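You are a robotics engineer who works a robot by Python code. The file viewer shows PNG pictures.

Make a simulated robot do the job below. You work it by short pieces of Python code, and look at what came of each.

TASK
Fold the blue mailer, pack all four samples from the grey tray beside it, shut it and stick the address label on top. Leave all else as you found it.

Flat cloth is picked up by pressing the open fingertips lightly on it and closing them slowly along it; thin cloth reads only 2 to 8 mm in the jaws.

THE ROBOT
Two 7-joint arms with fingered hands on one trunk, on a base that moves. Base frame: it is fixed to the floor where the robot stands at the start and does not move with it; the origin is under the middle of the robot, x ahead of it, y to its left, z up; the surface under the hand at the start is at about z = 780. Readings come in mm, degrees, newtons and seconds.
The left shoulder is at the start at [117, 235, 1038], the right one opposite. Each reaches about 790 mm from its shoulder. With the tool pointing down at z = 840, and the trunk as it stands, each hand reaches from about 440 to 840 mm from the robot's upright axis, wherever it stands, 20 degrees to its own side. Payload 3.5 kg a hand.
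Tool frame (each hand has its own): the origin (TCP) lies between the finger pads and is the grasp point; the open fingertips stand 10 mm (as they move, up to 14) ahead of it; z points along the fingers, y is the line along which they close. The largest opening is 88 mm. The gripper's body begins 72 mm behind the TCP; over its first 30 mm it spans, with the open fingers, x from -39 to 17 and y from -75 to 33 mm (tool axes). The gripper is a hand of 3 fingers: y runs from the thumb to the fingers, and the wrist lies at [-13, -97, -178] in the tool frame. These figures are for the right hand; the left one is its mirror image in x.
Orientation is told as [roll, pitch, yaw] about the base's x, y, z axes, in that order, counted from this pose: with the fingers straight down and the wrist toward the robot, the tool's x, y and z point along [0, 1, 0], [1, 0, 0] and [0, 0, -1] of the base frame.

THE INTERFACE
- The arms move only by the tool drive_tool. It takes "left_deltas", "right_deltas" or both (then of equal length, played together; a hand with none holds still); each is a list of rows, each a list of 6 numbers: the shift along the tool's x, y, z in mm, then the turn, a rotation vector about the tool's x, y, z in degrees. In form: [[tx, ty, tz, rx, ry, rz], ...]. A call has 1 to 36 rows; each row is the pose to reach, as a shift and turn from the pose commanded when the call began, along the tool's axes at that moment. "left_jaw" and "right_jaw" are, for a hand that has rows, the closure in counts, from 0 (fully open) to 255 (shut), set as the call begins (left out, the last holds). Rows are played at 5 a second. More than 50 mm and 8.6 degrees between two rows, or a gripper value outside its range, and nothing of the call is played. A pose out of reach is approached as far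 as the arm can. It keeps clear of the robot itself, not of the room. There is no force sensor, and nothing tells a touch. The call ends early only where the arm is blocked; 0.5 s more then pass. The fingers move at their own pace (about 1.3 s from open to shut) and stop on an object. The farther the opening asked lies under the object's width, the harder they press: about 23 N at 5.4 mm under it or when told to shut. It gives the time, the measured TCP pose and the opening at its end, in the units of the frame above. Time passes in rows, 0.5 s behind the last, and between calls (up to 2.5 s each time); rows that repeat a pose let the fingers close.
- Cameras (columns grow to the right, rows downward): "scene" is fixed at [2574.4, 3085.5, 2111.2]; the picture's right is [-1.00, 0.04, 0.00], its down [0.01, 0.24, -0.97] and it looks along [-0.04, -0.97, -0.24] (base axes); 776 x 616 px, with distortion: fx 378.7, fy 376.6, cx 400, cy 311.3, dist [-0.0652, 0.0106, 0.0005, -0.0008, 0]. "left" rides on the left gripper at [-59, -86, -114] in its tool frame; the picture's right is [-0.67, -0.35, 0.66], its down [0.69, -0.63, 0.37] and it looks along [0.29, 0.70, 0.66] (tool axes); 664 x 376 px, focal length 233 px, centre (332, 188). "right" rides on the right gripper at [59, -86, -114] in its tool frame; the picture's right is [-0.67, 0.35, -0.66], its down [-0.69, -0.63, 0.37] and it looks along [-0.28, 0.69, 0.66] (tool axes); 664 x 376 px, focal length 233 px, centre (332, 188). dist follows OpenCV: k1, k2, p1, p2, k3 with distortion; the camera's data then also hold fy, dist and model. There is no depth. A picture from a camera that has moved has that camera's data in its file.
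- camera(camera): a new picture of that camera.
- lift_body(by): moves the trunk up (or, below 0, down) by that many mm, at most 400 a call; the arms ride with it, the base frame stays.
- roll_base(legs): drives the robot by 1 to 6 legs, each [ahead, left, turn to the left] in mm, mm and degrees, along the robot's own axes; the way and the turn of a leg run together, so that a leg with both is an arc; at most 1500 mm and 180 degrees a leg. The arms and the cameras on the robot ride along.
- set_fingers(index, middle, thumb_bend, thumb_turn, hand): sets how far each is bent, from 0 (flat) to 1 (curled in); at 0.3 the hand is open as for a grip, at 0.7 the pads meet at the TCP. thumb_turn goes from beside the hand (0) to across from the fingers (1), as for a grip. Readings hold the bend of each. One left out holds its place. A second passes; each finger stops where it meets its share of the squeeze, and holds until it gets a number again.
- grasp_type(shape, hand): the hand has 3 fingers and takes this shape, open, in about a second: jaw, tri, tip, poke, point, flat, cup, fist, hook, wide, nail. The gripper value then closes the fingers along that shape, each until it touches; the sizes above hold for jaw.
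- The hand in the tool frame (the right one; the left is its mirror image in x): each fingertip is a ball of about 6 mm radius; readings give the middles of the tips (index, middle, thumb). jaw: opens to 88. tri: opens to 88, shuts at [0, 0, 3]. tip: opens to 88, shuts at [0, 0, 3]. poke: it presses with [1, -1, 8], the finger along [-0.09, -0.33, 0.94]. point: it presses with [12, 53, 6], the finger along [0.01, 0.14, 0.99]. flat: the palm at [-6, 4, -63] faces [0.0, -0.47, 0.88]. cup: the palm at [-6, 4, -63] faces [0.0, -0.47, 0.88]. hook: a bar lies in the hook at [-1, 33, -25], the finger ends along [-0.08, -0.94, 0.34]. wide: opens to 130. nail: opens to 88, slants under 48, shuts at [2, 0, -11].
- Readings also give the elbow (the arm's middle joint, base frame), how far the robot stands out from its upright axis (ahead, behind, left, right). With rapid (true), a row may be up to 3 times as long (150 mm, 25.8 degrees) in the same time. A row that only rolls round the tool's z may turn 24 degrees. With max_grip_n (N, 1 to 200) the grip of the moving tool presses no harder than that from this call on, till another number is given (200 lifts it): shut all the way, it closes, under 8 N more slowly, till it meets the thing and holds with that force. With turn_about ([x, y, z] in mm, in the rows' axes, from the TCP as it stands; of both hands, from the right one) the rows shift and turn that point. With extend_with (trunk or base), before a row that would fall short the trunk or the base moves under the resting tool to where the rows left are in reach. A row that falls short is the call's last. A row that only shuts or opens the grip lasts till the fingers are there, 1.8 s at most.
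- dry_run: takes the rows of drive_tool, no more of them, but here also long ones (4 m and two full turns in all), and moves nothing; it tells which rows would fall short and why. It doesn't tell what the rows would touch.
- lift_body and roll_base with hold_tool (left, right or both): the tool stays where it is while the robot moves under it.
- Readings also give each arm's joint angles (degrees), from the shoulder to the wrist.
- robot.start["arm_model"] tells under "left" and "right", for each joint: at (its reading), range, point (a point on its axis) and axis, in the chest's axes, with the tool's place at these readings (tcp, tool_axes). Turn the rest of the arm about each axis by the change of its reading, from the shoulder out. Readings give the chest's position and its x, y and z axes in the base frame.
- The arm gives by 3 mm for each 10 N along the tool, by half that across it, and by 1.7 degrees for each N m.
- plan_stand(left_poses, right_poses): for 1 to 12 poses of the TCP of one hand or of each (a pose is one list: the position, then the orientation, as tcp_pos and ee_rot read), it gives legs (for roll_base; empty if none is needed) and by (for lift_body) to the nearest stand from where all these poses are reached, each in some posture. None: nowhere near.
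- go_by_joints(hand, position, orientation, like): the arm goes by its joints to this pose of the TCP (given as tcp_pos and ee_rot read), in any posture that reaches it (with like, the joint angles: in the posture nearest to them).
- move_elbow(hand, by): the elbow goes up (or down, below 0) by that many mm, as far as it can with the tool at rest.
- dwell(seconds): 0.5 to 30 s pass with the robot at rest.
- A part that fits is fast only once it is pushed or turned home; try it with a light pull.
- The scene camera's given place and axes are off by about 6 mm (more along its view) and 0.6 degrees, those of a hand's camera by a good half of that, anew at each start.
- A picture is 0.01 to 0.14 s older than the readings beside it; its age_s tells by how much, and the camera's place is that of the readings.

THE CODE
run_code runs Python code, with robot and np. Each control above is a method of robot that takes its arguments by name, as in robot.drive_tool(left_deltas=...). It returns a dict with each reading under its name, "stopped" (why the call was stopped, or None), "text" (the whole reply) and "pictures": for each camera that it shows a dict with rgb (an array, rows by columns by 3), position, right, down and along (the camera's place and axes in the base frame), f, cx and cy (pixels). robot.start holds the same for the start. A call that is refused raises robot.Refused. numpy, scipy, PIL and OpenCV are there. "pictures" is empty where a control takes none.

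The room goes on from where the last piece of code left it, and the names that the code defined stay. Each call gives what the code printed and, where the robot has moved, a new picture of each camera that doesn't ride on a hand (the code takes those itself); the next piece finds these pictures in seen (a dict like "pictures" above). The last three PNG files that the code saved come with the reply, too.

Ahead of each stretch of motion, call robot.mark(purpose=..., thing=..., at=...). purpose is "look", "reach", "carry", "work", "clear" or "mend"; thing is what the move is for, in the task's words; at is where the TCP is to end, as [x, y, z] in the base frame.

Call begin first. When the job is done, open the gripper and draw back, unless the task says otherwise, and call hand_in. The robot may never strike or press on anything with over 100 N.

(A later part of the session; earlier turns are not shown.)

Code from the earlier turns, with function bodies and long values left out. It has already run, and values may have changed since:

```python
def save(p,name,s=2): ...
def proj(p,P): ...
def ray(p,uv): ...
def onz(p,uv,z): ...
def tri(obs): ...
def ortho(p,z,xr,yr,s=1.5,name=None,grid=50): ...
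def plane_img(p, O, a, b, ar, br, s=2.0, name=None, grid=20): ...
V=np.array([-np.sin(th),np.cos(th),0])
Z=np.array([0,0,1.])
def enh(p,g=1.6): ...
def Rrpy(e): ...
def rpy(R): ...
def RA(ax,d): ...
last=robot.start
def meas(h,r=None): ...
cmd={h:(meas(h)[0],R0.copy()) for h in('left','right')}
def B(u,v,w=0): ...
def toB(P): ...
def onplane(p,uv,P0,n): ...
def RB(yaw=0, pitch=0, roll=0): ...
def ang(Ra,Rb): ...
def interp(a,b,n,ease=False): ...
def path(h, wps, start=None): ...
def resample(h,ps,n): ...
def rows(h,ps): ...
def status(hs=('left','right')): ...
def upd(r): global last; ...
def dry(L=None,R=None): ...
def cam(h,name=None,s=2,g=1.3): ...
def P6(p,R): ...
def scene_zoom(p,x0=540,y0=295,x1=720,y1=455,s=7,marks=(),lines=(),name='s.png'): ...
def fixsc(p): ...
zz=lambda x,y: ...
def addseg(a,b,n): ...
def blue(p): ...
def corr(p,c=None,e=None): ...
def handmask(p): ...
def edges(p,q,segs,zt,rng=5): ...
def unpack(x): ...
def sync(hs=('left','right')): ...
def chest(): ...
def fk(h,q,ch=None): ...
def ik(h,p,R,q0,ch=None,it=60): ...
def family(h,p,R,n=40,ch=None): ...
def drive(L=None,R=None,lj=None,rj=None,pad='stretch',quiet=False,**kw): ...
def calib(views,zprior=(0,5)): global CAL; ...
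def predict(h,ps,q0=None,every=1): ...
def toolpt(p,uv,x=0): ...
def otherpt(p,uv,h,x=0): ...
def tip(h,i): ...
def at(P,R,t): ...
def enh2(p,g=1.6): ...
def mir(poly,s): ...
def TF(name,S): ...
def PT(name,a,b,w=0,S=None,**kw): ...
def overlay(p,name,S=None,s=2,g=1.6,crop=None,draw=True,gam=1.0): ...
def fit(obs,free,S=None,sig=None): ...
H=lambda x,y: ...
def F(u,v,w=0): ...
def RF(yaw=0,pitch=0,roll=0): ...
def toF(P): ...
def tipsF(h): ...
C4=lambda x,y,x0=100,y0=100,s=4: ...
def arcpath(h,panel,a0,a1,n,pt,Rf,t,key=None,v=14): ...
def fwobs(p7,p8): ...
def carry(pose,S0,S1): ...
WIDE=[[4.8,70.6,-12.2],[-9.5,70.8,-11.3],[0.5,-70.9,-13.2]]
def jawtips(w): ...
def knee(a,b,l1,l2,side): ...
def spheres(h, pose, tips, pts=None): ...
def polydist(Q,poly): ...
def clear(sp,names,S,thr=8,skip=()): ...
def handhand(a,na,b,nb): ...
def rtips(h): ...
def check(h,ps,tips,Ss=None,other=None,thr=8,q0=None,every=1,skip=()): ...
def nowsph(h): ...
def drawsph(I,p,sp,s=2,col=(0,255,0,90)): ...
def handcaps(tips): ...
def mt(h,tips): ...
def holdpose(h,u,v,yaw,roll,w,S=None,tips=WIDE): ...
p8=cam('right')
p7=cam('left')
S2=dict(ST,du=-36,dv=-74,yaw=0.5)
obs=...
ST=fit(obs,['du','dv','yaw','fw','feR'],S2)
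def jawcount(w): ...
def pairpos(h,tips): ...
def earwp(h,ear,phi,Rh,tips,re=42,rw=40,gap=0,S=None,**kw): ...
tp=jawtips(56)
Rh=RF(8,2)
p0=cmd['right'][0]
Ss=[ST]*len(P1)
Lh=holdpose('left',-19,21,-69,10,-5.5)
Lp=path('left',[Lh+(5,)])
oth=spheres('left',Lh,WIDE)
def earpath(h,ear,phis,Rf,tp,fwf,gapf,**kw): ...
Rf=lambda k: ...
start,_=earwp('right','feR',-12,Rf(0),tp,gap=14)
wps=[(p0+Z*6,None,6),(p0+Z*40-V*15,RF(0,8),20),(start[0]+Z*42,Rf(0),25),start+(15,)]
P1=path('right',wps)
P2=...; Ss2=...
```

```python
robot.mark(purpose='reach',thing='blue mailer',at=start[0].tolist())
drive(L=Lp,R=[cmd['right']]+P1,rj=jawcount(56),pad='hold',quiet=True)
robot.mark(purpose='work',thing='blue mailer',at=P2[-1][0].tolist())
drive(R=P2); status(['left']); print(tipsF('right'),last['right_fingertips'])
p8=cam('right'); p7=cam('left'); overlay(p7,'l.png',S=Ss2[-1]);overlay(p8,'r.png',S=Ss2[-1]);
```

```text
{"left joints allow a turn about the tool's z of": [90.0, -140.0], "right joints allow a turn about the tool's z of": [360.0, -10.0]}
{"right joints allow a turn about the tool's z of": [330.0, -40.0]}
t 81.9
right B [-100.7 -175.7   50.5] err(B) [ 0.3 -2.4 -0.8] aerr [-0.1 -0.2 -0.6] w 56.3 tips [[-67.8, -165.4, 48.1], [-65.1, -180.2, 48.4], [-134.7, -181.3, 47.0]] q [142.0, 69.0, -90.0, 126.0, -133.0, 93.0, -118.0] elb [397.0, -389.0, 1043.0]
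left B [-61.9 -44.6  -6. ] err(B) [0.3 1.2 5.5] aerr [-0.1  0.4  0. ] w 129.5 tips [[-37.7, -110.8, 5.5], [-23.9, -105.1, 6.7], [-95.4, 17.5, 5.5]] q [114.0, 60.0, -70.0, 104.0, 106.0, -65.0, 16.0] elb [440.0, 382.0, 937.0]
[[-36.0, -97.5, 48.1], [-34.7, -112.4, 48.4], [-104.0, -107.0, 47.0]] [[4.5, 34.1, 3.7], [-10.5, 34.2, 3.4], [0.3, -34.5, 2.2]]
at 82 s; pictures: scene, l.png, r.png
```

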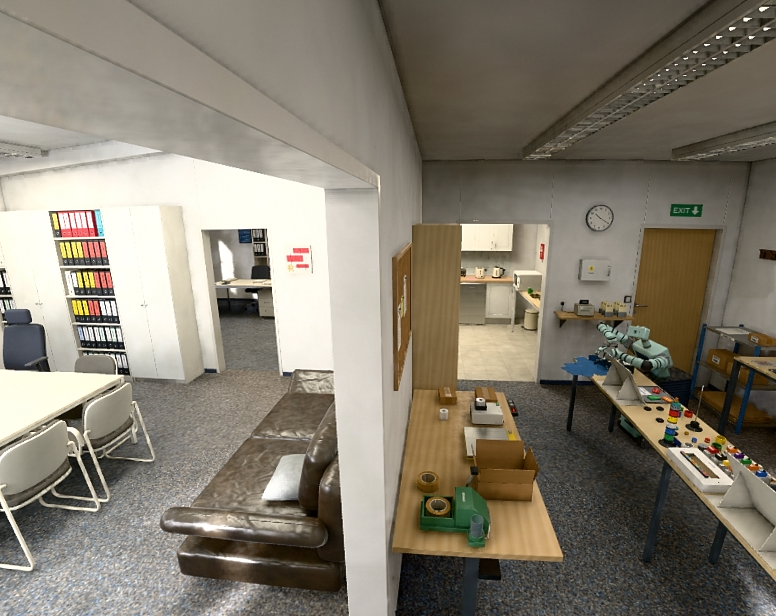

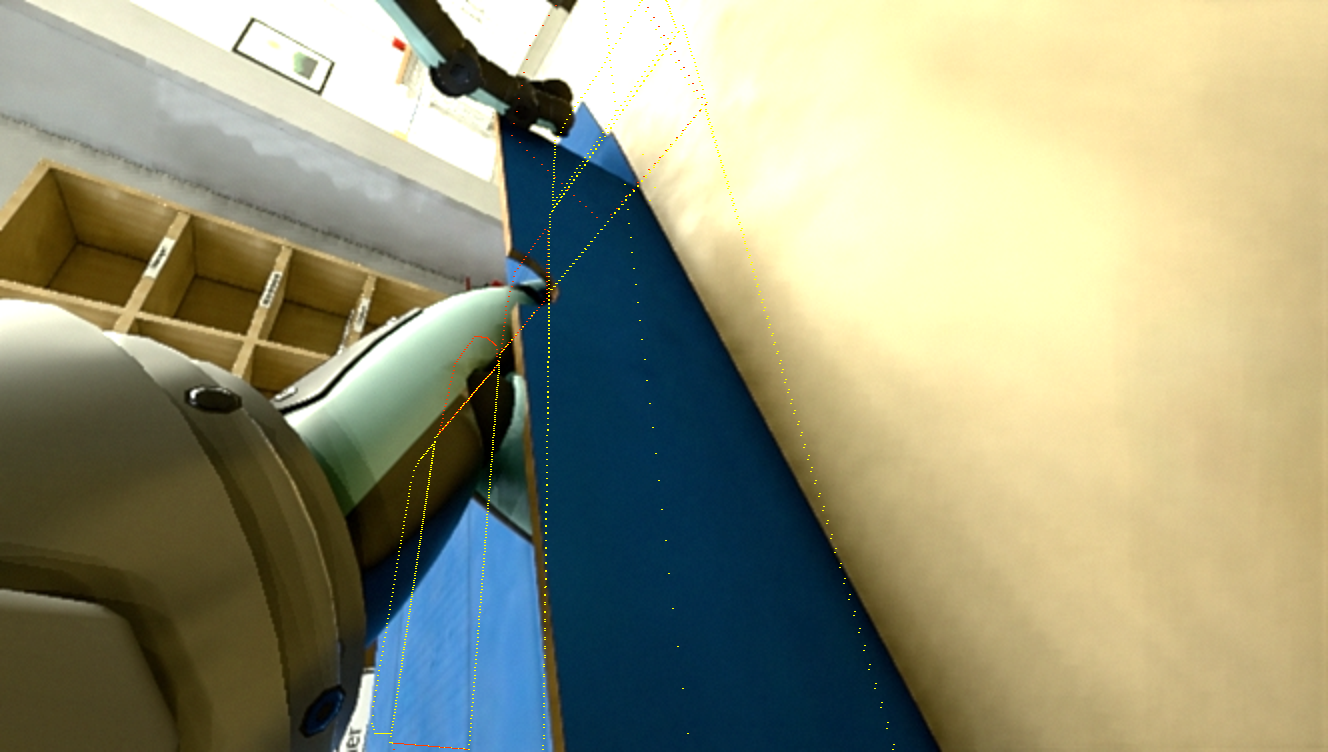

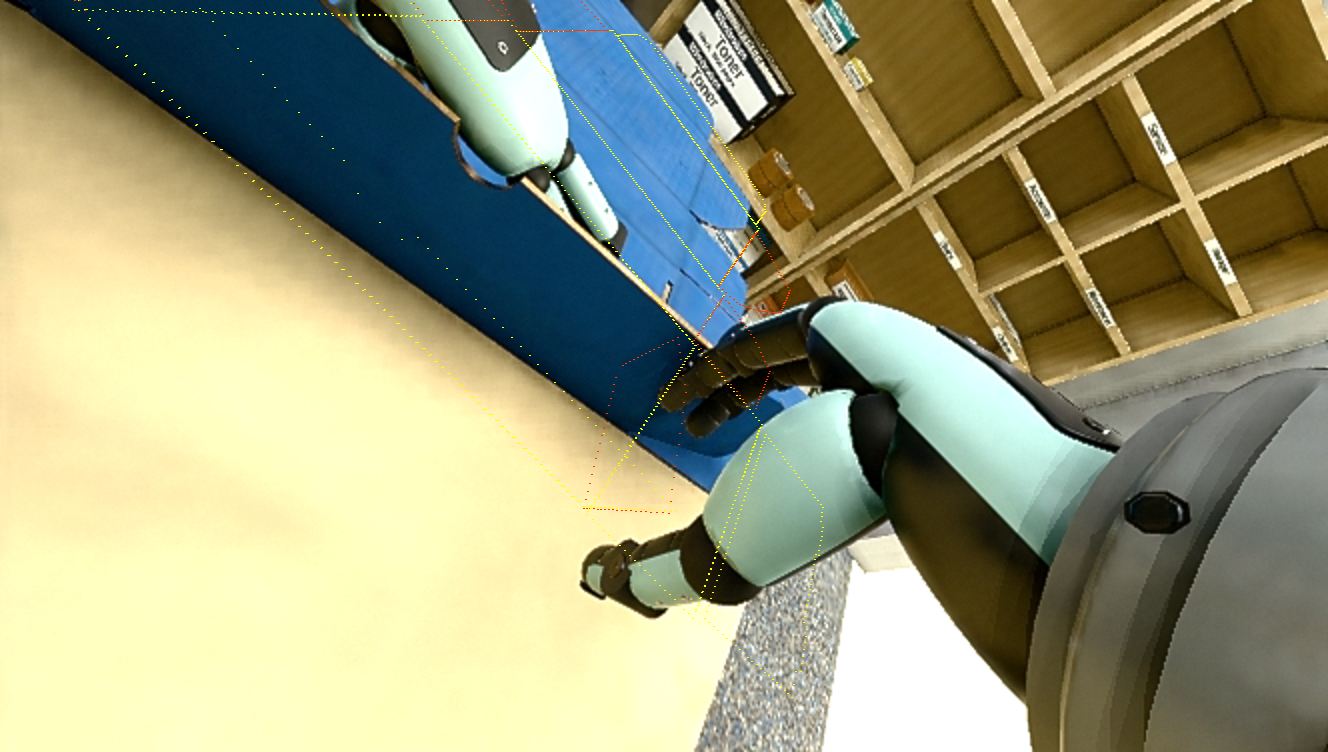

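```python
obs=[(p7,H(583,101),'iwR',(-60,-253)),(p7,H(511,308),'fw',(-134,11)),(p7,H(506,256),'fw',(-134,-11)),(p7,H(494,115),'fw',(-134,-109)),(p7,H(553,750),'fw',(-134,11),(-134,109)),(p7,H(941,750),'fw',(-66,-100,-2),(-66,100,-2)),(p7,H(639,184),'fw',(-66,-109,-2)),
(p8,H(460,120),'fw',(-134,11)),(p8,H(526,176),'fw',(-134,-11)),(p8,H(328,0),'fw',(-134,11),(-134,109)),(p8,H(0,2),'fw',(-66,-100,-2),(-66,100,-2)),(p8,H(633,438),'fw',(-66,-109,-2)),(p8,H(670,281),'floor',(49,-107)),(p8,H(690,212),'lid',(136,-101.5))]
ST=fit(obs,['du','dv','yaw','fw'],dict(ST,feR=40,yaw=17,fw=95)); print(tipsF('left'),tipsF('right')); print(clear(*nowsph('left'),ST,20),clear(*nowsph('right'),ST,20))
overlay(p7,'l.png');overlay(p8,'r.png');overlay(p8,'s.png',crop=(290,140,430,270),s=9,g=2.2,gam=.8);
```

```text
{'du': np.float64(-27.6), 'dv': np.float64(-47.4), 'yaw': np.float64(19.7), 'fw': np.float64(93.2)} res [ 0.7  0.4 -0.2  1.1 -0.2 -0.8 -0.4  0.2 -1.1  1.1  2.2  3.2  0.7  1.7
 -0.1  2.5  1.1 -1.2 -4.3 -2.   0.6  2.  -0.6 -0.1]
[[-30.9, -56.3, 5.5], [-16.0, -55.6, 6.7], [-42.0, 83.9, 5.5]] [[-77.6, -97.6, 48.1], [-80.1, -112.4, 48.4], [-146.0, -90.0, 47.0]]
{'thb-floor': -1.0, 'idx-floor': -1.0, 'mid-floor': 0.2, 'thb-fw': -4.3, 'idx-fw': 3.9, 'palm-fw': -2.5, 'thb-TABLE': 1.0, 'idx-TABLE': 1.0, 'mid-TABLE': 2.2} {'idx-fw': 4.2, 'mid-fw': 5.6, 'idx-feR': 9.6, 'mid-feR': 6.1}
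at 82 s; pictures: l.png, r.png, s.png
```

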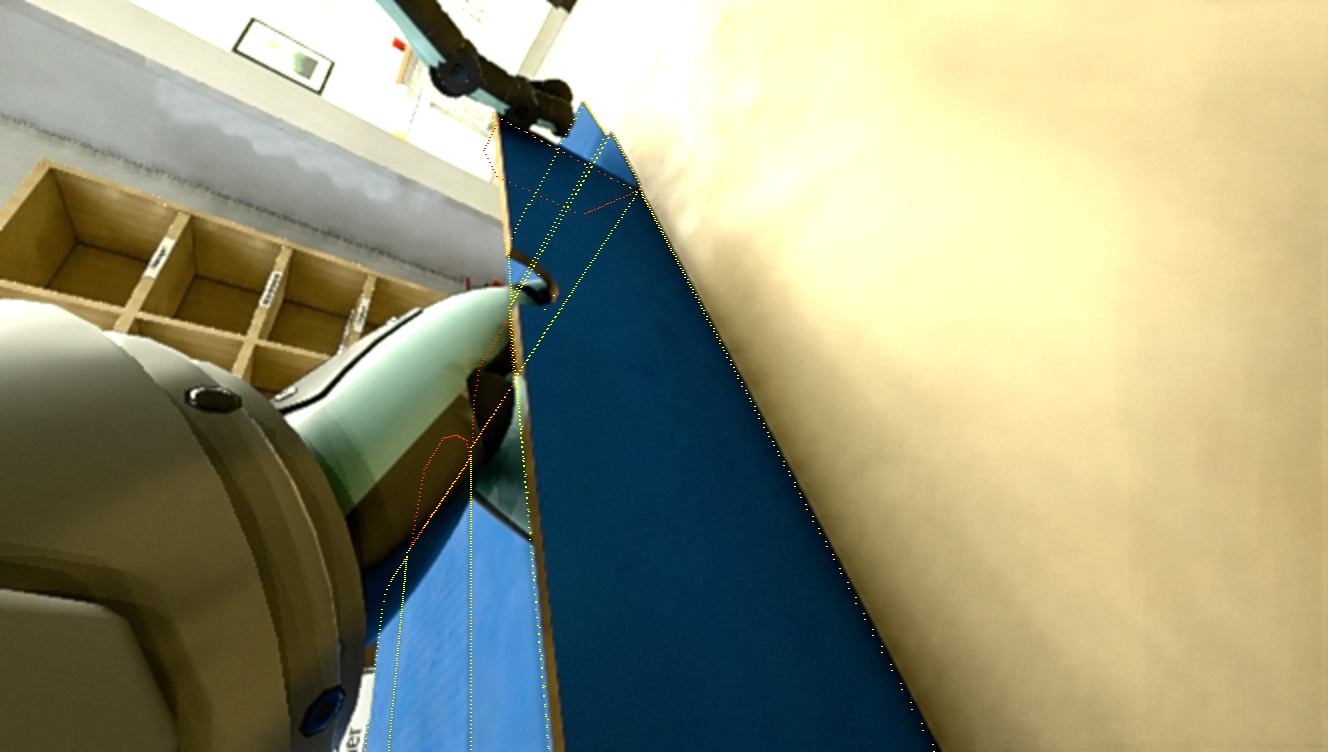

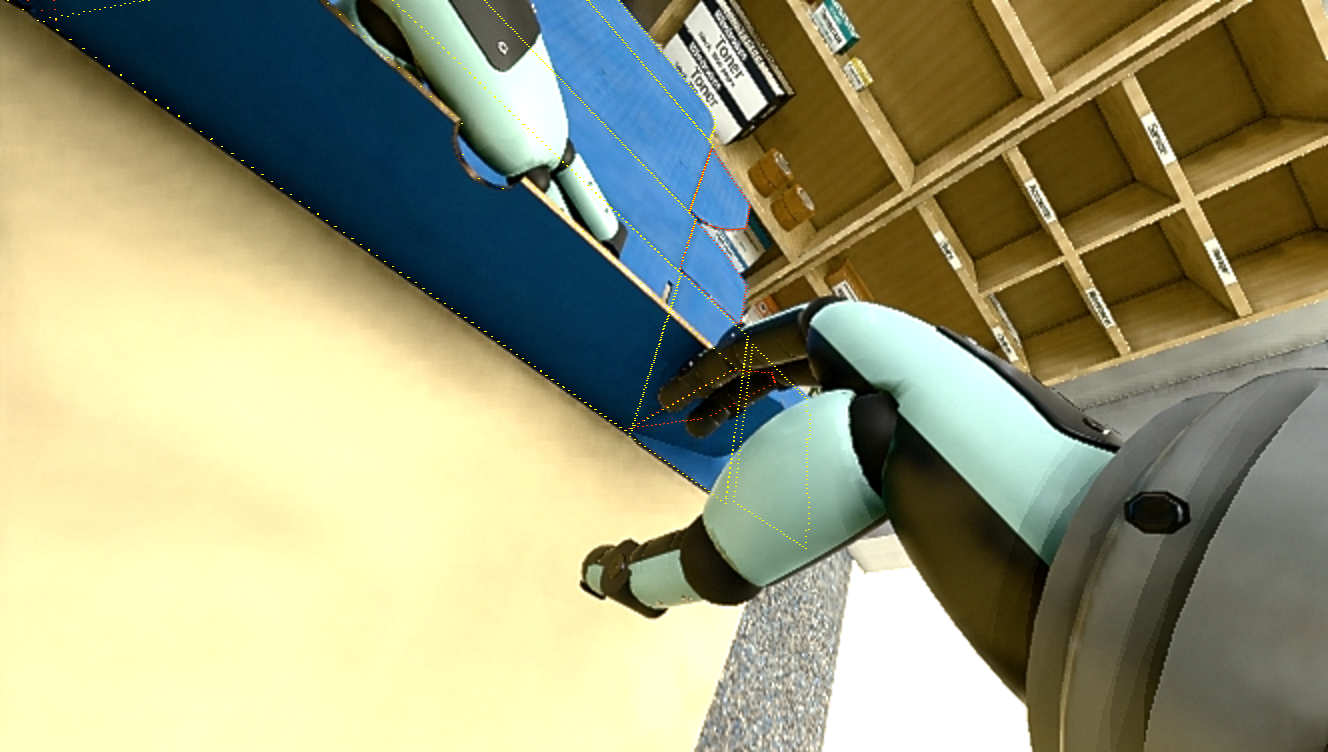

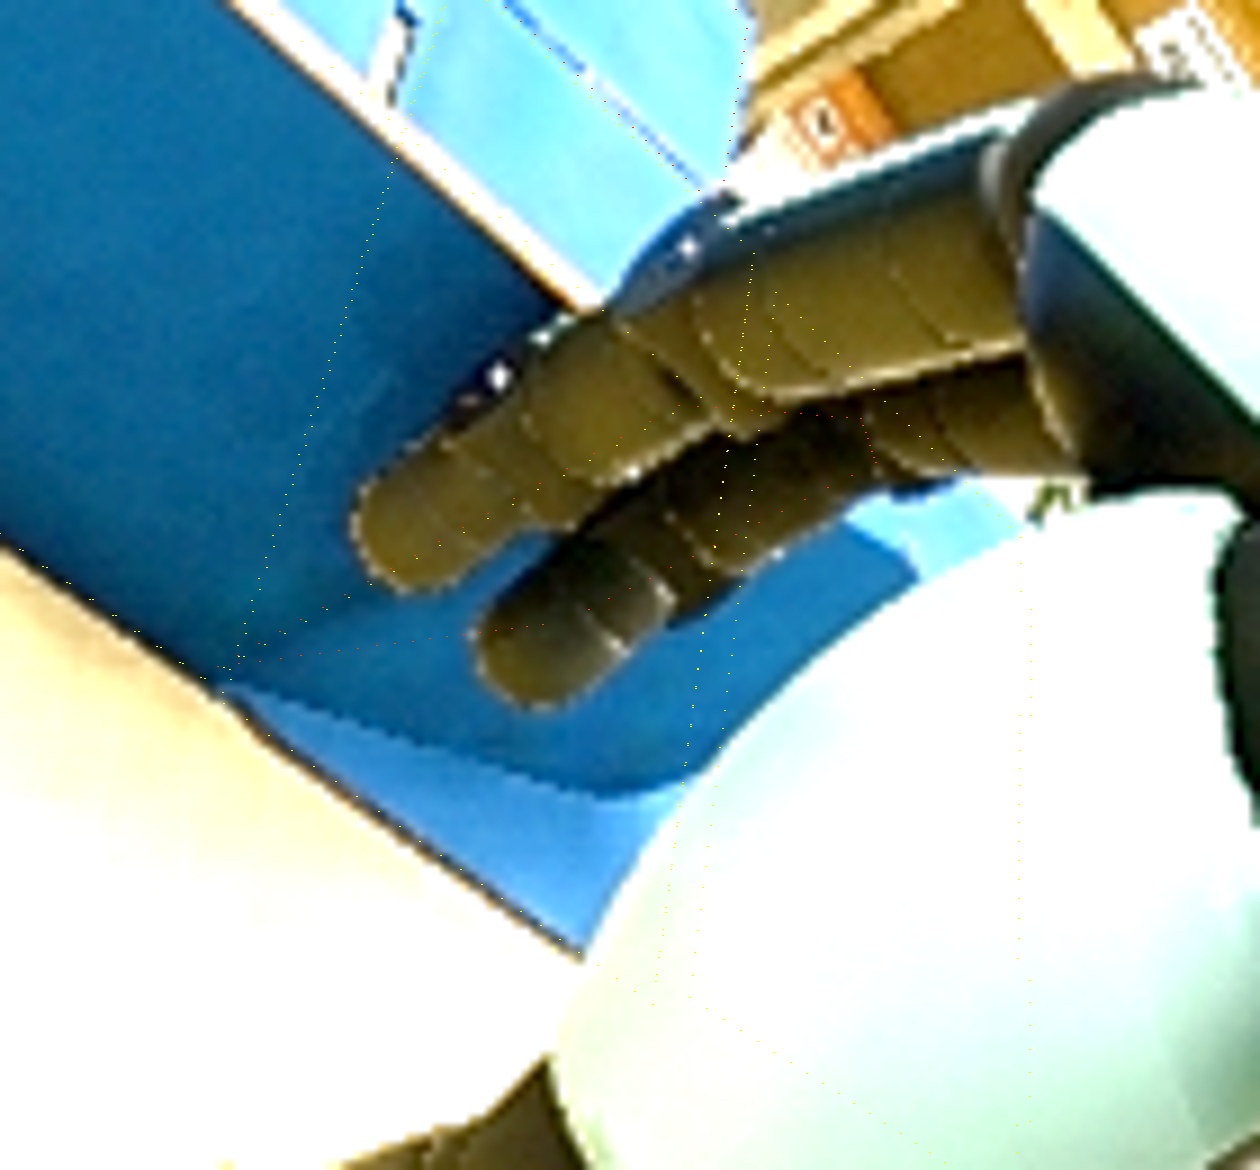

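```python
S1=dict(ST,fw=78,feR=22)
Rf=lambda k:RF(np.interp(k,[0,.4,1],[25,25,3]),np.interp(k,[0,1],[-4,2]))
start,_=earwp('right','feR',22,Rf(0),tp,re=52,gap=16,S=S1)
p0=cmd['right'][0]; Ub,Vb=TF('floor',ST)[0].T[:2]
P1=path('right',[(p0-Ub*20-Vb*5,None,10),(start[0]-Ub*8,Rf(0),15),start+(8,)])
Lh=holdpose('left',20,-52,-82,0,-7.5); Lu=holdpose('left',20,-52,-82,0,14)
Lp=path('left',[(cmd['left'][0]+Z*18+Ub*6,None,9),Lu+(25,),Lh+(6,)])
check('left',Lp,WIDE,S1,thr=6,every=2); oth=spheres('left',Lh,WIDE)
check('right',P1,tp,S1,other=oth,thr=6,every=2)
P2,Ss2=earpath('right','feR',np.linspace(25,150,10),Rf,tp,lambda p:np.interp(p,[25,40,90,120,150],[84,90,80,72,70]),lambda p:np.interp(p,[0,60,100],[5,4,0]),re=50,S=S1)
check('right',P2,tp,Ss2,other=oth,thr=6)
r=dry(Lp,P1)
if 'short' not in r['text']:
    robot.mark(purpose='mend',thing='blue mailer',at=Lh[0].tolist())
    drive(L=[cmd['left']]*2+Lp,R=P1,pad='hold'); print(tipsF('left'))
    p8=cam('right'); p7=cam('left'); overlay(p7,'l.png',S=S1);overlay(p8,'r.png',S=S1);
```

```text
0 [113, 60, -70, 103, 106, -64, 14]  ez 934 {'thb-floor': 0.0, 'idx-floor': -0.0, 'mid-floor': 1.6, 'thb-TABLE': 2.0, 'idx-TABLE': 2.0, 'mid-TABLE': 3.6} 
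2 [114, 60, -70, 102, 108, -66, 14]  ez 940 {} 
4 [116, 52, -69, 88, 115, -68, 8]  ez 934 {} 
6 [117, 43, -69, 72, 122, -72, 3]  ez 928 {} 
8 [116, 43, -69, 73, 121, -70, 2]  ez 922 {'thb-floor': 2.8, 'idx-owR': 3.7, 'mid-owR': 2.8, 'thb-TABLE': 4.8, 'idx-TABLE': 5.7, 'mid-TABLE': 4.8} 
10 [115, 43, -69, 73, 120, -69, 2]  ez 917 {'thb-floor': -7.0, 'idx-floor': 3.2, 'mid-floor': 1.8, 'idx-owR': -7.0, 'mid-owR': -7.1, 'thb-TABLE': -6.0, 'idx-TABLE': -5.0, 'mid-TABLE': -5.9} 
0 [141, 69, -90, 127, -133, 93, -118]  ez 1042 {'idx-fw': -6.2, 'mid-fw': -4.7, 'mid-feR': -4.4} (74.0, 'idx', 'palm')
2 [142, 70, -90, 130, -133, 94, -117]  ez 1043 {'idx-fw': 5.6} (87.3, 'idx', 'palm')
4 [138, 78, -89, 128, -126, 83, -132]  ez 1027 {'idx-fw': 3.1, 'idx-feR': 2.7} (86.4, 'idx', 'palm')
6 [134, 83, -88, 124, -115, 73, -150]  ez 1015 {'idx-feR': 3.4, 'mid-feR': 4.0} (90.5, 'idx', 'palm')
8 [158, 84, -121, 118, -92, 54, -170]  ez 1061 {} (96.8, 'mid', 'idx')
9 [159, 82, -123, 117, -90, 52, -170] IKERR 2 ez 1066 {'idx-feR': 0.6, 'mid-feR': 3.7} (90.5, 'mid', 'idx')
0 [156, 79, -119, 113, -90, 52, -170] IKERR 3 ez 1065 {'idx-feR': -5.5, 'mid-feR': -4.2} (75.3, 'idx', 'idx')
1 [154, 77, -118, 111, -90, 51, -170] IKERR 4 ez 1063 {'idx-feR': -3.7, 'mid-feR': 1.0} (62.7, 'idx', 'idx')
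2 [152, 76, -116, 109, -90, 51, -170] IKERR 3 ez 1061 {'idx-feR': -3.4, 'mid-feR': 4.4} (54.8, 'idx', 'idx')
3 [151, 75, -114, 108, -90, 51, -170]  ez 1060 {'idx-feR': -2.7} (46.7, 'idx', 'idx')
4 [152, 73, -114, 107, -92, 51, -165]  ez 1064 {'idx-feR': -2.7} (37.8, 'idx', 'palm')
5 [153, 71, -115, 109, -97, 51, -155]  ez 1072 {'idx-feR': -1.7} (29.8, 'idx', 'palm')
6 [155, 68, -116, 111, -102, 52, -145]  ez 1081 {'idx-feR': -0.5} (25.8, 'idx', 'palm')
7 [157, 66, -116, 113, -106, 54, -135]  ez 1089 {'idx-feR': -0.6} (26.2, 'idx', 'palm')
8 [159, 63, -117, 115, -111, 57, -126]  ez 1097 {'idx-feR': -0.6} (27.5, 'idx', 'palm')
9 [160, 61, -117, 118, -115, 60, -117]  ez 1104 {'idx-feR': -0.6} (33.4, 'idx', 'palm')
every row is in reach
left fingertips at the last pose, as now bent (base frame): [[699.0, -90.0, 781.0], [713.0, -86.0, 780.0], [656.0, 44.0, 780.0]]
right fingertips at the last pose, as now bent (base frame): [[606.0, -149.0, 818.0], [614.0, -161.0, 819.0], [554.0, -194.0, 825.0]]
{"left joints allow a turn about the tool's z of": [50.0, -130.0], "right joints allow a turn about the tool's z of": [360.0, 0.0]}
t 85.2
left B [  8.5 -90.7  -8.1] err(B) [-0.3 -1.1  5.6] aerr [ 0.  -0.3 -0. ] w 130.1 tips [[36.3, -154.9, 4.9], [49.7, -149.7, 5.5], [-24.5, -28.3, 3.4]] q [116.0, 43.0, -70.0, 74.0, 120.0, -69.0, 3.0] elb [475.0, 296.0, 924.0]
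right B [ -68.9 -252.3   42.1] err(B) [-0.3 -0.8 -0.6] aerr [-0.2  0.1  0.1] w 56.3 tips [[-48.1, -225.4, 35.9], [-38.1, -235.0, 37.2], [-93.6, -276.5, 42.4]] q [140.0, 86.0, -98.0, 117.0, -100.0, 64.0, -172.0] elb [339.0, -461.0, 1023.0]
[[23.9, -122.8, 4.9], [38.2, -122.4, 5.5], [9.3, 16.9, 3.4]]
at 85 s; pictures: scene, l.png, r.png
```

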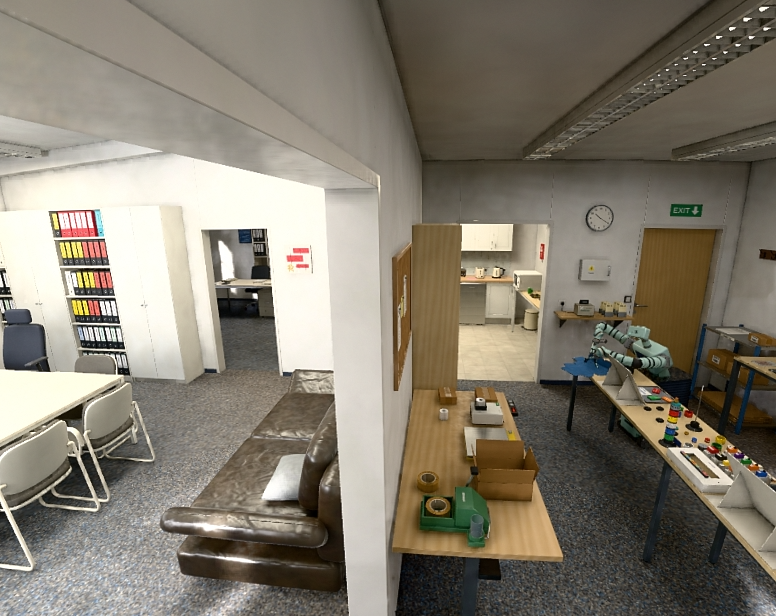

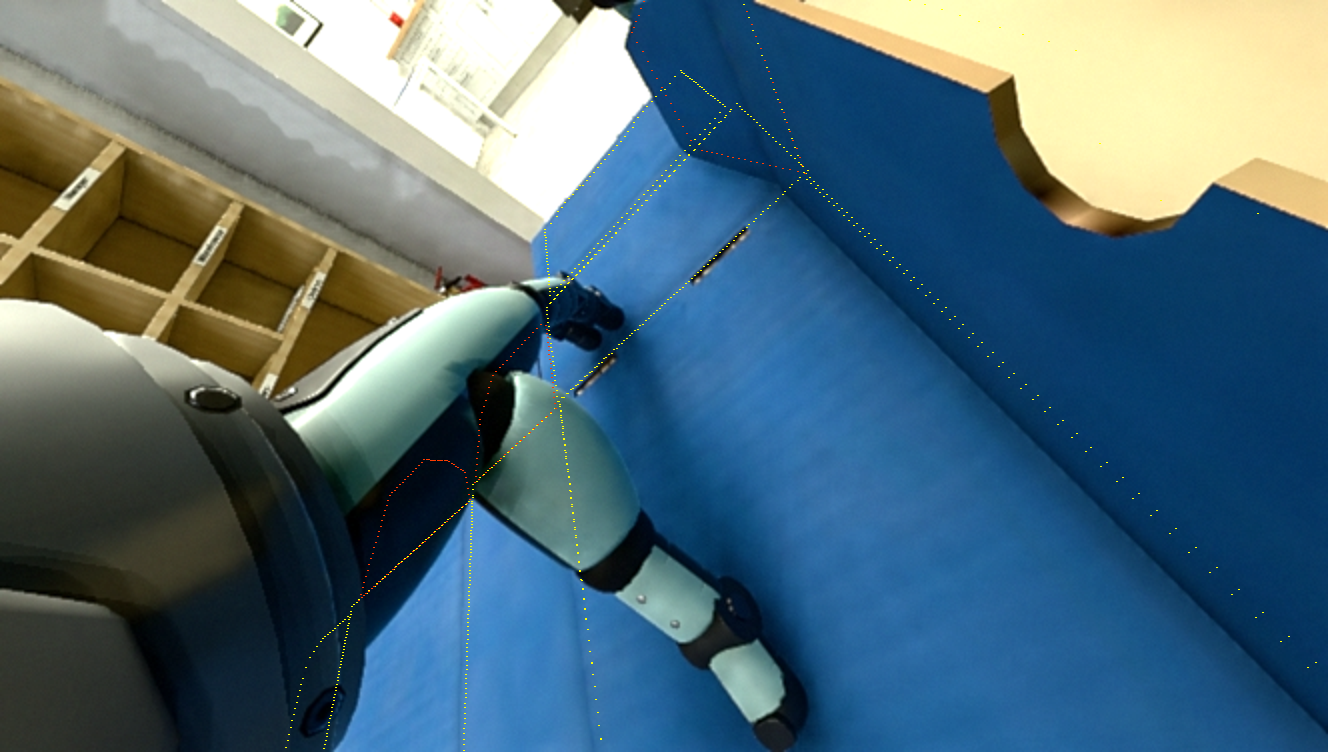

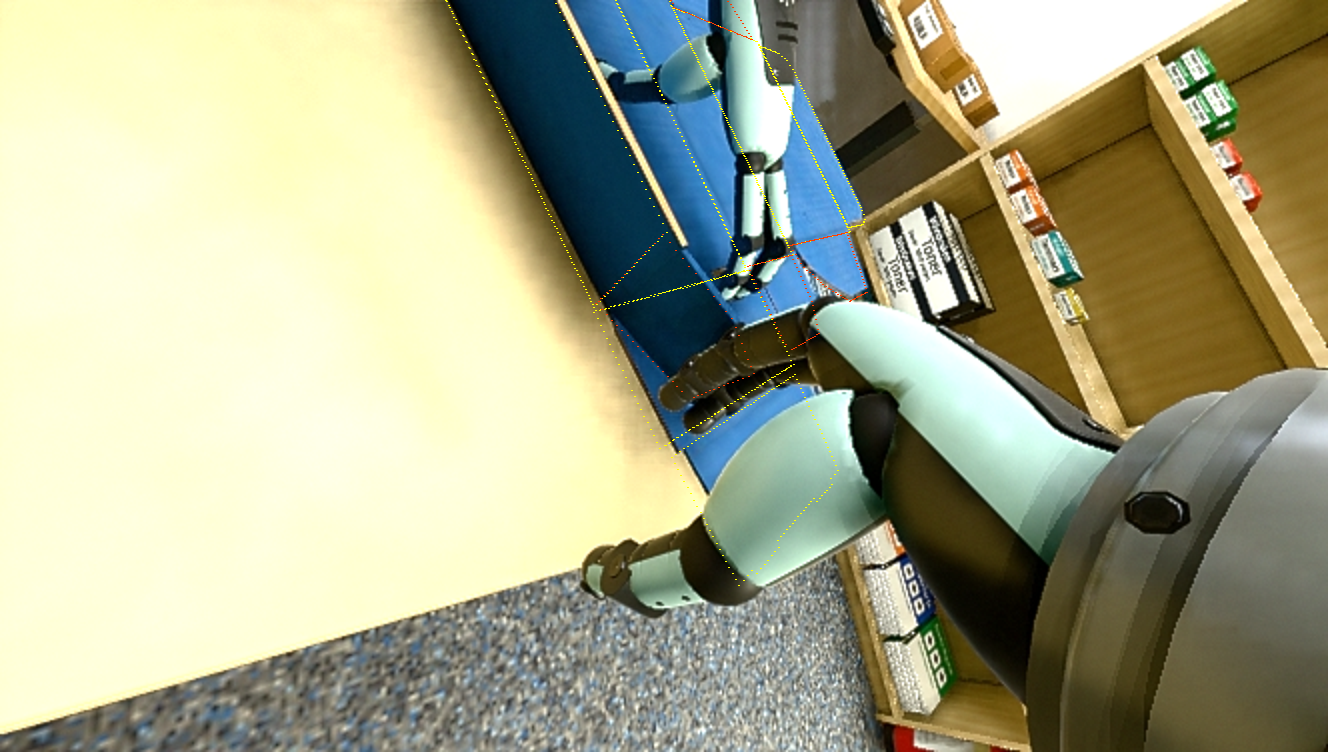

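```python
obs=[(p7,H(531,240),'iwR',(60,-253)),(p7,H(747,230),'floor',(-49,-107)),(p7,H(693,284),'floor',(-21,-107)),(p7,H(616,354),'floor',(21,-107)),(p7,H(577,395),'floor',(49,-107)),(p7,H(1212,183),'fw',(-134,11)),(p7,H(990,93),'fw',(-134,-11)),(p7,H(754,2),'fw',(-134,11),(-134,109)),(p7,H(1326,745),'floor',(-65,-100),(-65,100)),
(p7,H(627,46),'feR',(-118,-171)),(p7,H(680,148),'feR',(-72,-170)),
(p8,H(688,244),'fw',(-134,-109)),(p8,H(567,0),'fw',(-134,11),(-134,109)),(p8,H(449,0),'fw',(-66,-100,-2),(-66,100,-2)),(p8,H(677,451),'owR',(-68,-180))]
ST=fit(obs,['du','dv','yaw','fw','feR'],S1); print(tipsF('left'),tipsF('right')); print(clear(*nowsph('left'),ST,20),clear(*nowsph('right'),ST,20))
overlay(p7,'l.png');overlay(p8,'r.png');
```

```text
{'du': np.float64(-21.6), 'dv': np.float64(-47.4), 'yaw': np.float64(21.0), 'fw': np.float64(77.8), 'feR': np.float64(17.3)} res [ 1.3  0.9  0.3 -0.6 -1.4 -0.4 -0.1 -0.2 -2.3 -0.2  1.3  0.2 -3.4 -1.1
  0.8 -0.1 -3.4 -2.8  1.3  0.6 -1.1 -1.9  0.5 -0.3 -0.8 -1.5]
[[15.4, -121.1, 4.9], [29.8, -121.0, 5.5], [4.1, 18.9, 3.4]] [[-88.6, -156.6, 35.9], [-82.7, -169.1, 37.2], [-149.4, -188.0, 42.4]]
{'thb-floor': -3.1, 'idx-floor': 4.2, 'mid-floor': 4.4, 'idx-owR': -1.6, 'mid-owR': -1.0, 'thb-TABLE': -1.1, 'idx-TABLE': 0.4, 'mid-TABLE': 1.0} {'idx-feR': 5.1, 'mid-feR': 3.7}
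at 85 s; pictures: l.png, r.png
```

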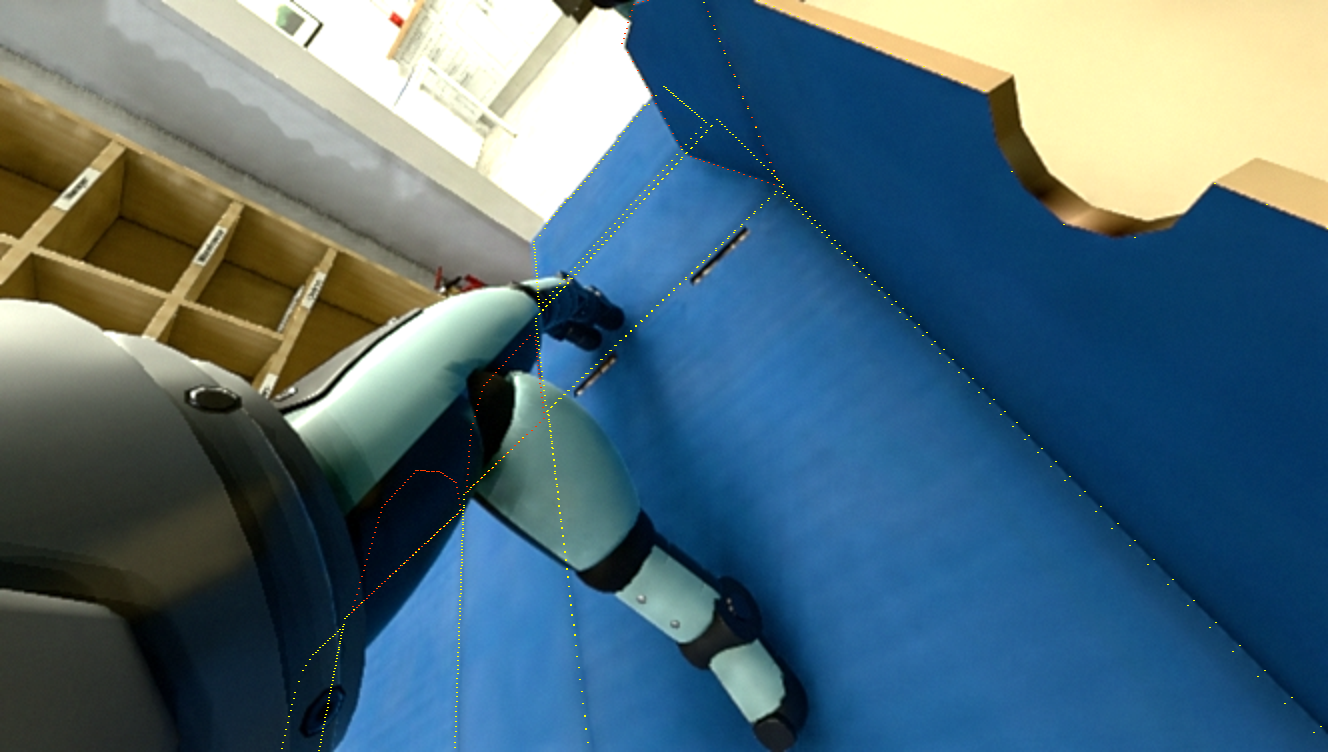

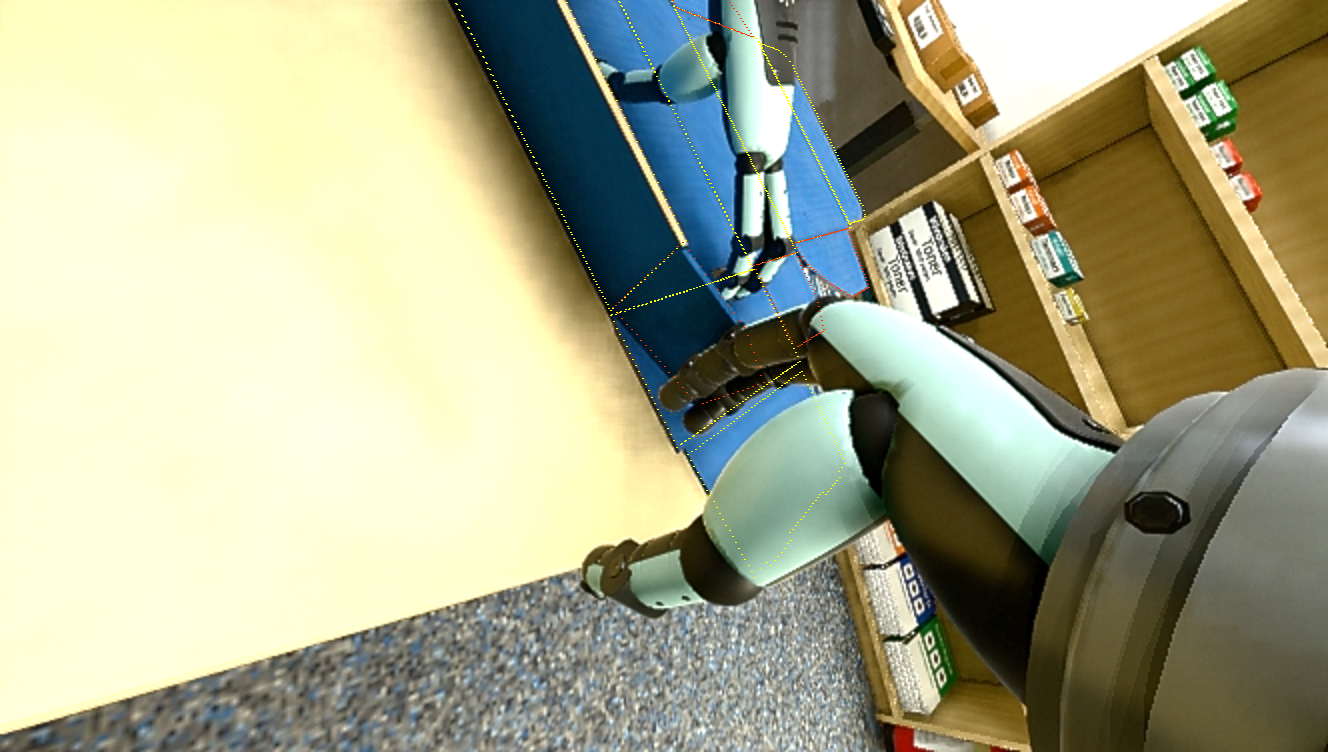

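```python
Rf=lambda k:RF(np.interp(k,[0,.3,1],[16,10,3]),np.interp(k,[0,.3,1],[2,8,8]))
fwf=lambda p:np.interp(p,[17,24,35,55,75,90,120,150],[78,86,94,92,84,78,72,70])
P2,Ss2=earpath('right','feR',[17,20,26,34,43,53,63,73,83],Rf,tp,fwf,lambda p:np.interp(p,[0,60,100],[2,2,0]),re=50,rw=32)
Lp=[(cmd['left'][0]-Z*2.5,cmd['left'][1])]
check('right',P2,tp,Ss2,other=nowsph('left'),thr=6)
r=dry(Lp,P2)
if 'short' not in r['text']:
    robot.mark(purpose='work',thing='blue mailer',at=P2[-1][0].tolist())
    drive(L=Lp,R=P2,pad='hold'); print(tipsF('left'),tipsF('right'))
    p8=cam('right'); p7=cam('left'); overlay(p7,'l.png',S=Ss2[-1]);overlay(p8,'r.png',S=Ss2[-1]);
```

```text
0 [138, 85, -99, 120, -111, 59, -154]  ez 1019 {'idx-feR': -6.8, 'mid-feR': -7.3} (71.3, 'idx', 'idx')
1 [137, 85, -99, 122, -117, 58, -147]  ez 1017 {'idx-feR': -7.4, 'mid-feR': -6.0} (69.1, 'idx', 'idx')
2 [137, 84, -99, 122, -122, 57, -140]  ez 1016 {'idx-feR': -6.4, 'mid-feR': -0.5} (63.4, 'idx', 'idx')
3 [136, 83, -99, 122, -126, 58, -137]  ez 1015 {'idx-feR': -3.6, 'mid-feR': 4.4} (55.2, 'idx', 'idx')
4 [136, 81, -99, 121, -127, 59, -135]  ez 1016 {'idx-feR': -3.5} (48.6, 'idx', 'idx')
5 [136, 79, -99, 119, -128, 60, -133]  ez 1018 {'idx-feR': -3.2} (41.0, 'idx', 'idx')
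6 [137, 77, -99, 119, -129, 61, -132]  ez 1020 {'idx-feR': -2.9} (34.5, 'idx', 'idx')
7 [137, 76, -98, 118, -130, 63, -130]  ez 1023 {'idx-feR': -2.4} (28.5, 'idx', 'idx')
8 [138, 74, -98, 118, -131, 65, -128]  ez 1027 {'idx-feR': -2.0} (24.1, 'idx', 'idx')
every row is in reach
left fingertips at the last pose, as now bent (base frame): [[699.0, -90.0, 778.0], [713.0, -87.0, 779.0], [657.0, 44.0, 779.0]]
right fingertips at the last pose, as now bent (base frame): [[661.0, -102.0, 818.0], [665.0, -116.0, 819.0], [597.0, -126.0, 811.0]]
Traceback (most recent call last):
  File "code61", line 10, in <module>
    drive(L=Lp,R=P2,pad='hold'); print(tipsF('left'),tipsF('right'))
    ~~~~~^^^^^^^^^^^^^^^^^^^^^^
  File "code14", line 12, in drive
    r=robot.drive_tool(**a); upd(r)
Refused: row 1 steps farther than a row can; nothing moved
at 85 s; pictures: scene
```

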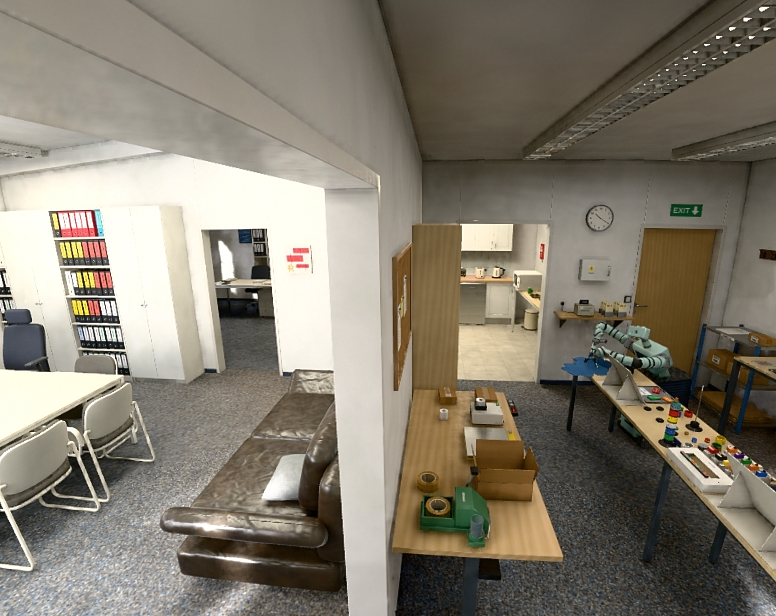

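```python
P2=path('right',[p+(12,) for p in P2])
drive(L=Lp,R=P2,pad='hold'); print(tipsF('left'),tipsF('right'))
p8=cam('right'); p7=cam('left'); overlay(p7,'l.png',S=Ss2[-1]);overlay(p8,'r.png',S=Ss2[-1]);
```

```text
{"left joints allow a turn about the tool's z of": [50.0, -110.0], "right joints allow a turn about the tool's z of": [340.0, -30.0]}
t 88.6
left B [  8.5 -90.9  -7.7] err(B) [-0.2 -1.3  8.5] aerr [-0.2 -0.4 -0.2] w 130.1 tips [[36.1, -155.2, 5.5], [49.5, -150.0, 6.1], [-24.3, -28.4, 3.5]] q [116.0, 43.0, -70.0, 74.0, 120.0, -69.0, 3.0] elb [475.0, 296.0, 924.0]
right B [ -28.5 -190.1   36.9] err(B) [ 0.3 -1.   0.7] aerr [-0.1 -0.1  0.4] w 56.8 tips [[1.3, -170.5, 38.3], [6.6, -184.4, 39.4], [-59.5, -203.8, 29.9]] q [138.0, 74.0, -98.0, 118.0, -130.0, 66.0, -128.0] elb [388.0, -415.0, 1029.0]
[[15.2, -121.3, 5.5], [29.5, -121.2, 6.1], [4.3, 18.8, 3.5]] [[-22.8, -123.0, 38.3], [-22.9, -138.0, 39.4], [-91.5, -132.4, 29.9]]
at 89 s; pictures: scene, l.png, r.png
```

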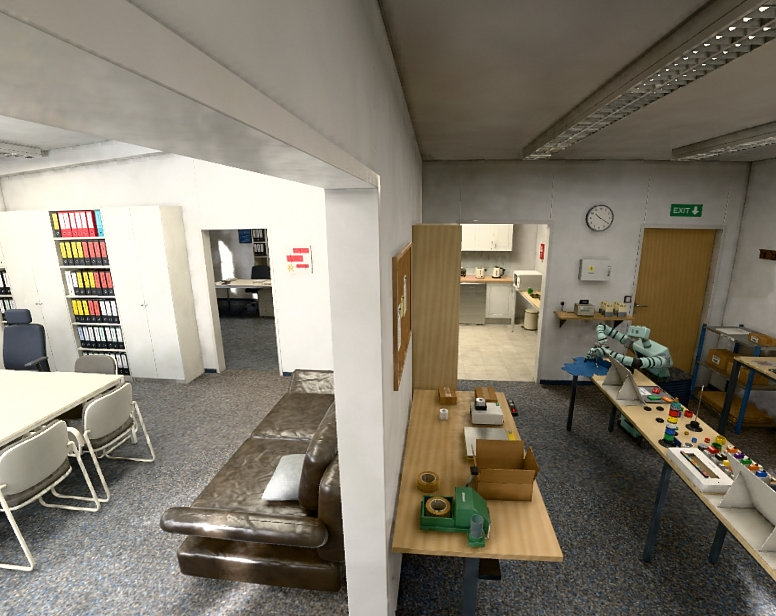

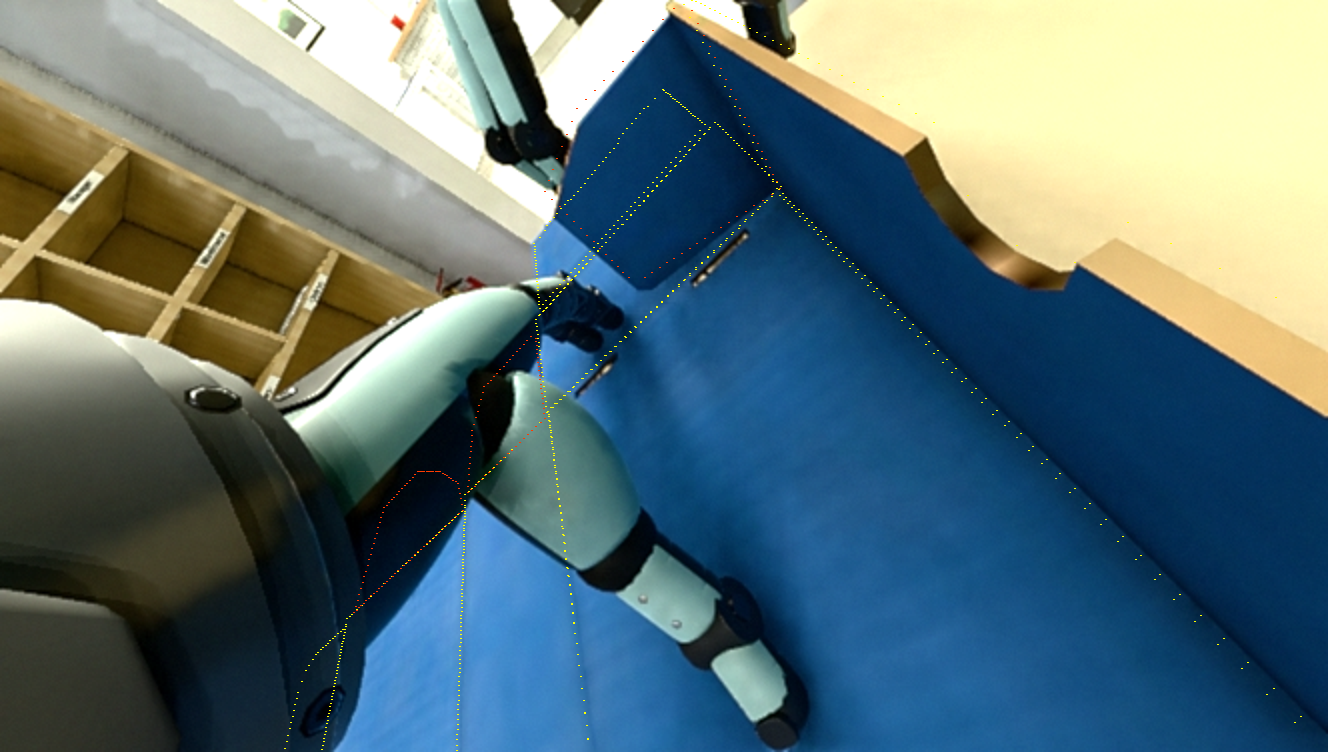

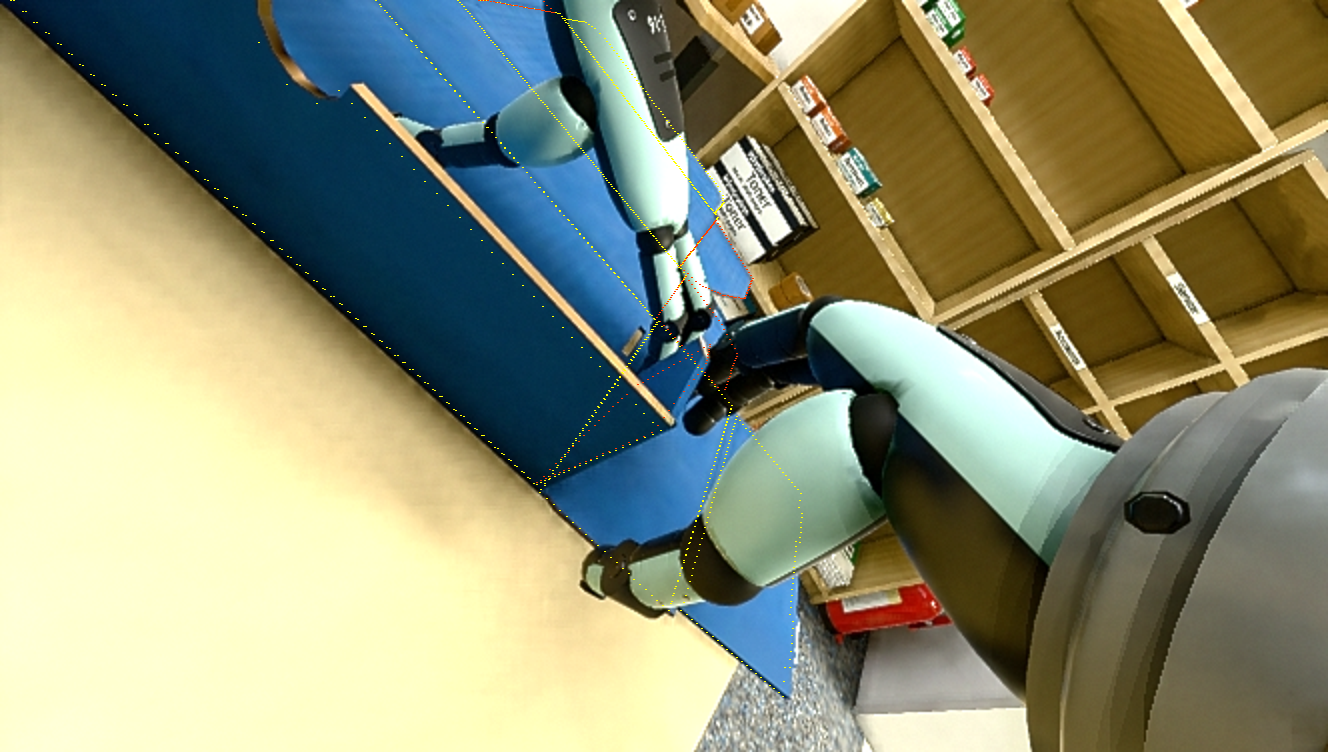

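```python
Rf=lambda k:RF(3-3*k,8)
fwf=lambda p:np.interp(p,[85,100,120,150],[82,78,74,73])
P2,Ss2=earpath('right','feR',[95,107,119,131,141],Rf,tp,fwf,lambda p:0,re=49,rw=35)
P2=path('right',[p+(12,) for p in P2])
Pq=(PT('fw',-66-38,-67,2.5,fw=76),RF(0,11))
P3=path('right',[Pq+(4,)])
check('right',P2,tp,dict(ST,fw=75,feR=140),other=nowsph('left'),thr=6,skip=[('idx','feR'),('mid','feR')]); print(toF(P2[-1][0]),toF(Pq[0]))
drive(R=P2,quiet=True); print(tipsF('right'))
P3=path('right',[Pq+(4,)])
drive(R=P3+[P3[-1]]*3,rj=245,max_grip_n=10); print(tipsF('right'),last['right_fingertips'])
p8=cam('right'); p7=cam('left'); S1=dict(ST,fw=76,feR=165); overlay(p7,'l.png',S=S1);overlay(p8,'r.png',S=S1);
```

```text
0 [139, 72, -98, 117, -131, 67, -127]  ez 1031 {} (20.5, 'idx', 'idx')
1 [139, 70, -98, 118, -132, 69, -125]  ez 1034 {'thb-fw': 5.3} (17.0, 'idx', 'palm')
2 [140, 69, -97, 118, -132, 70, -124]  ez 1036 {} (15.4, 'idx', 'palm')
3 [140, 68, -97, 118, -133, 71, -123]  ez 1038 {} (14.4, 'idx', 'palm')
4 [141, 67, -97, 119, -134, 73, -121]  ez 1040 {} (15.1, 'idx', 'palm')
5 [141, 65, -97, 120, -135, 75, -118]  ez 1043 {} (18.2, 'idx', 'palm')
[-71.7 -76.2  41.9] [-71.8 -67.   36.7]
{"right joints allow a turn about the tool's z of": [80.0, -40.0]}
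[[-37.4, -69.3, 42.6], [-36.9, -84.2, 43.2], [-105.0, -74.7, 33.3]]
{"right joints allow a turn about the tool's z of": [80.0, -40.0]}
t 91.9
right B [ -61.7 -136.    35.6] err(B) [ 2.9 -0.3 -1.1] aerr [-0.2 -0.  -0.1] w 37.6 tips [[-32.3, -118.7, 39.4], [-34.8, -135.3, 36.7], [-79.1, -142.1, 28.4]] q [141.0, 64.0, -98.0, 122.0, -141.0, 76.0, -114.0] elb [410.0, -373.0, 1039.0]
[[-35.6, -62.7, 39.4], [-43.9, -77.3, 36.7], [-87.7, -67.7, 28.4]] [[5.6, 33.7, 2.7], [-9.0, 25.1, 3.8], [0.6, -19.5, 3.5]]
at 92 s; pictures: scene, l.png, r.png
```

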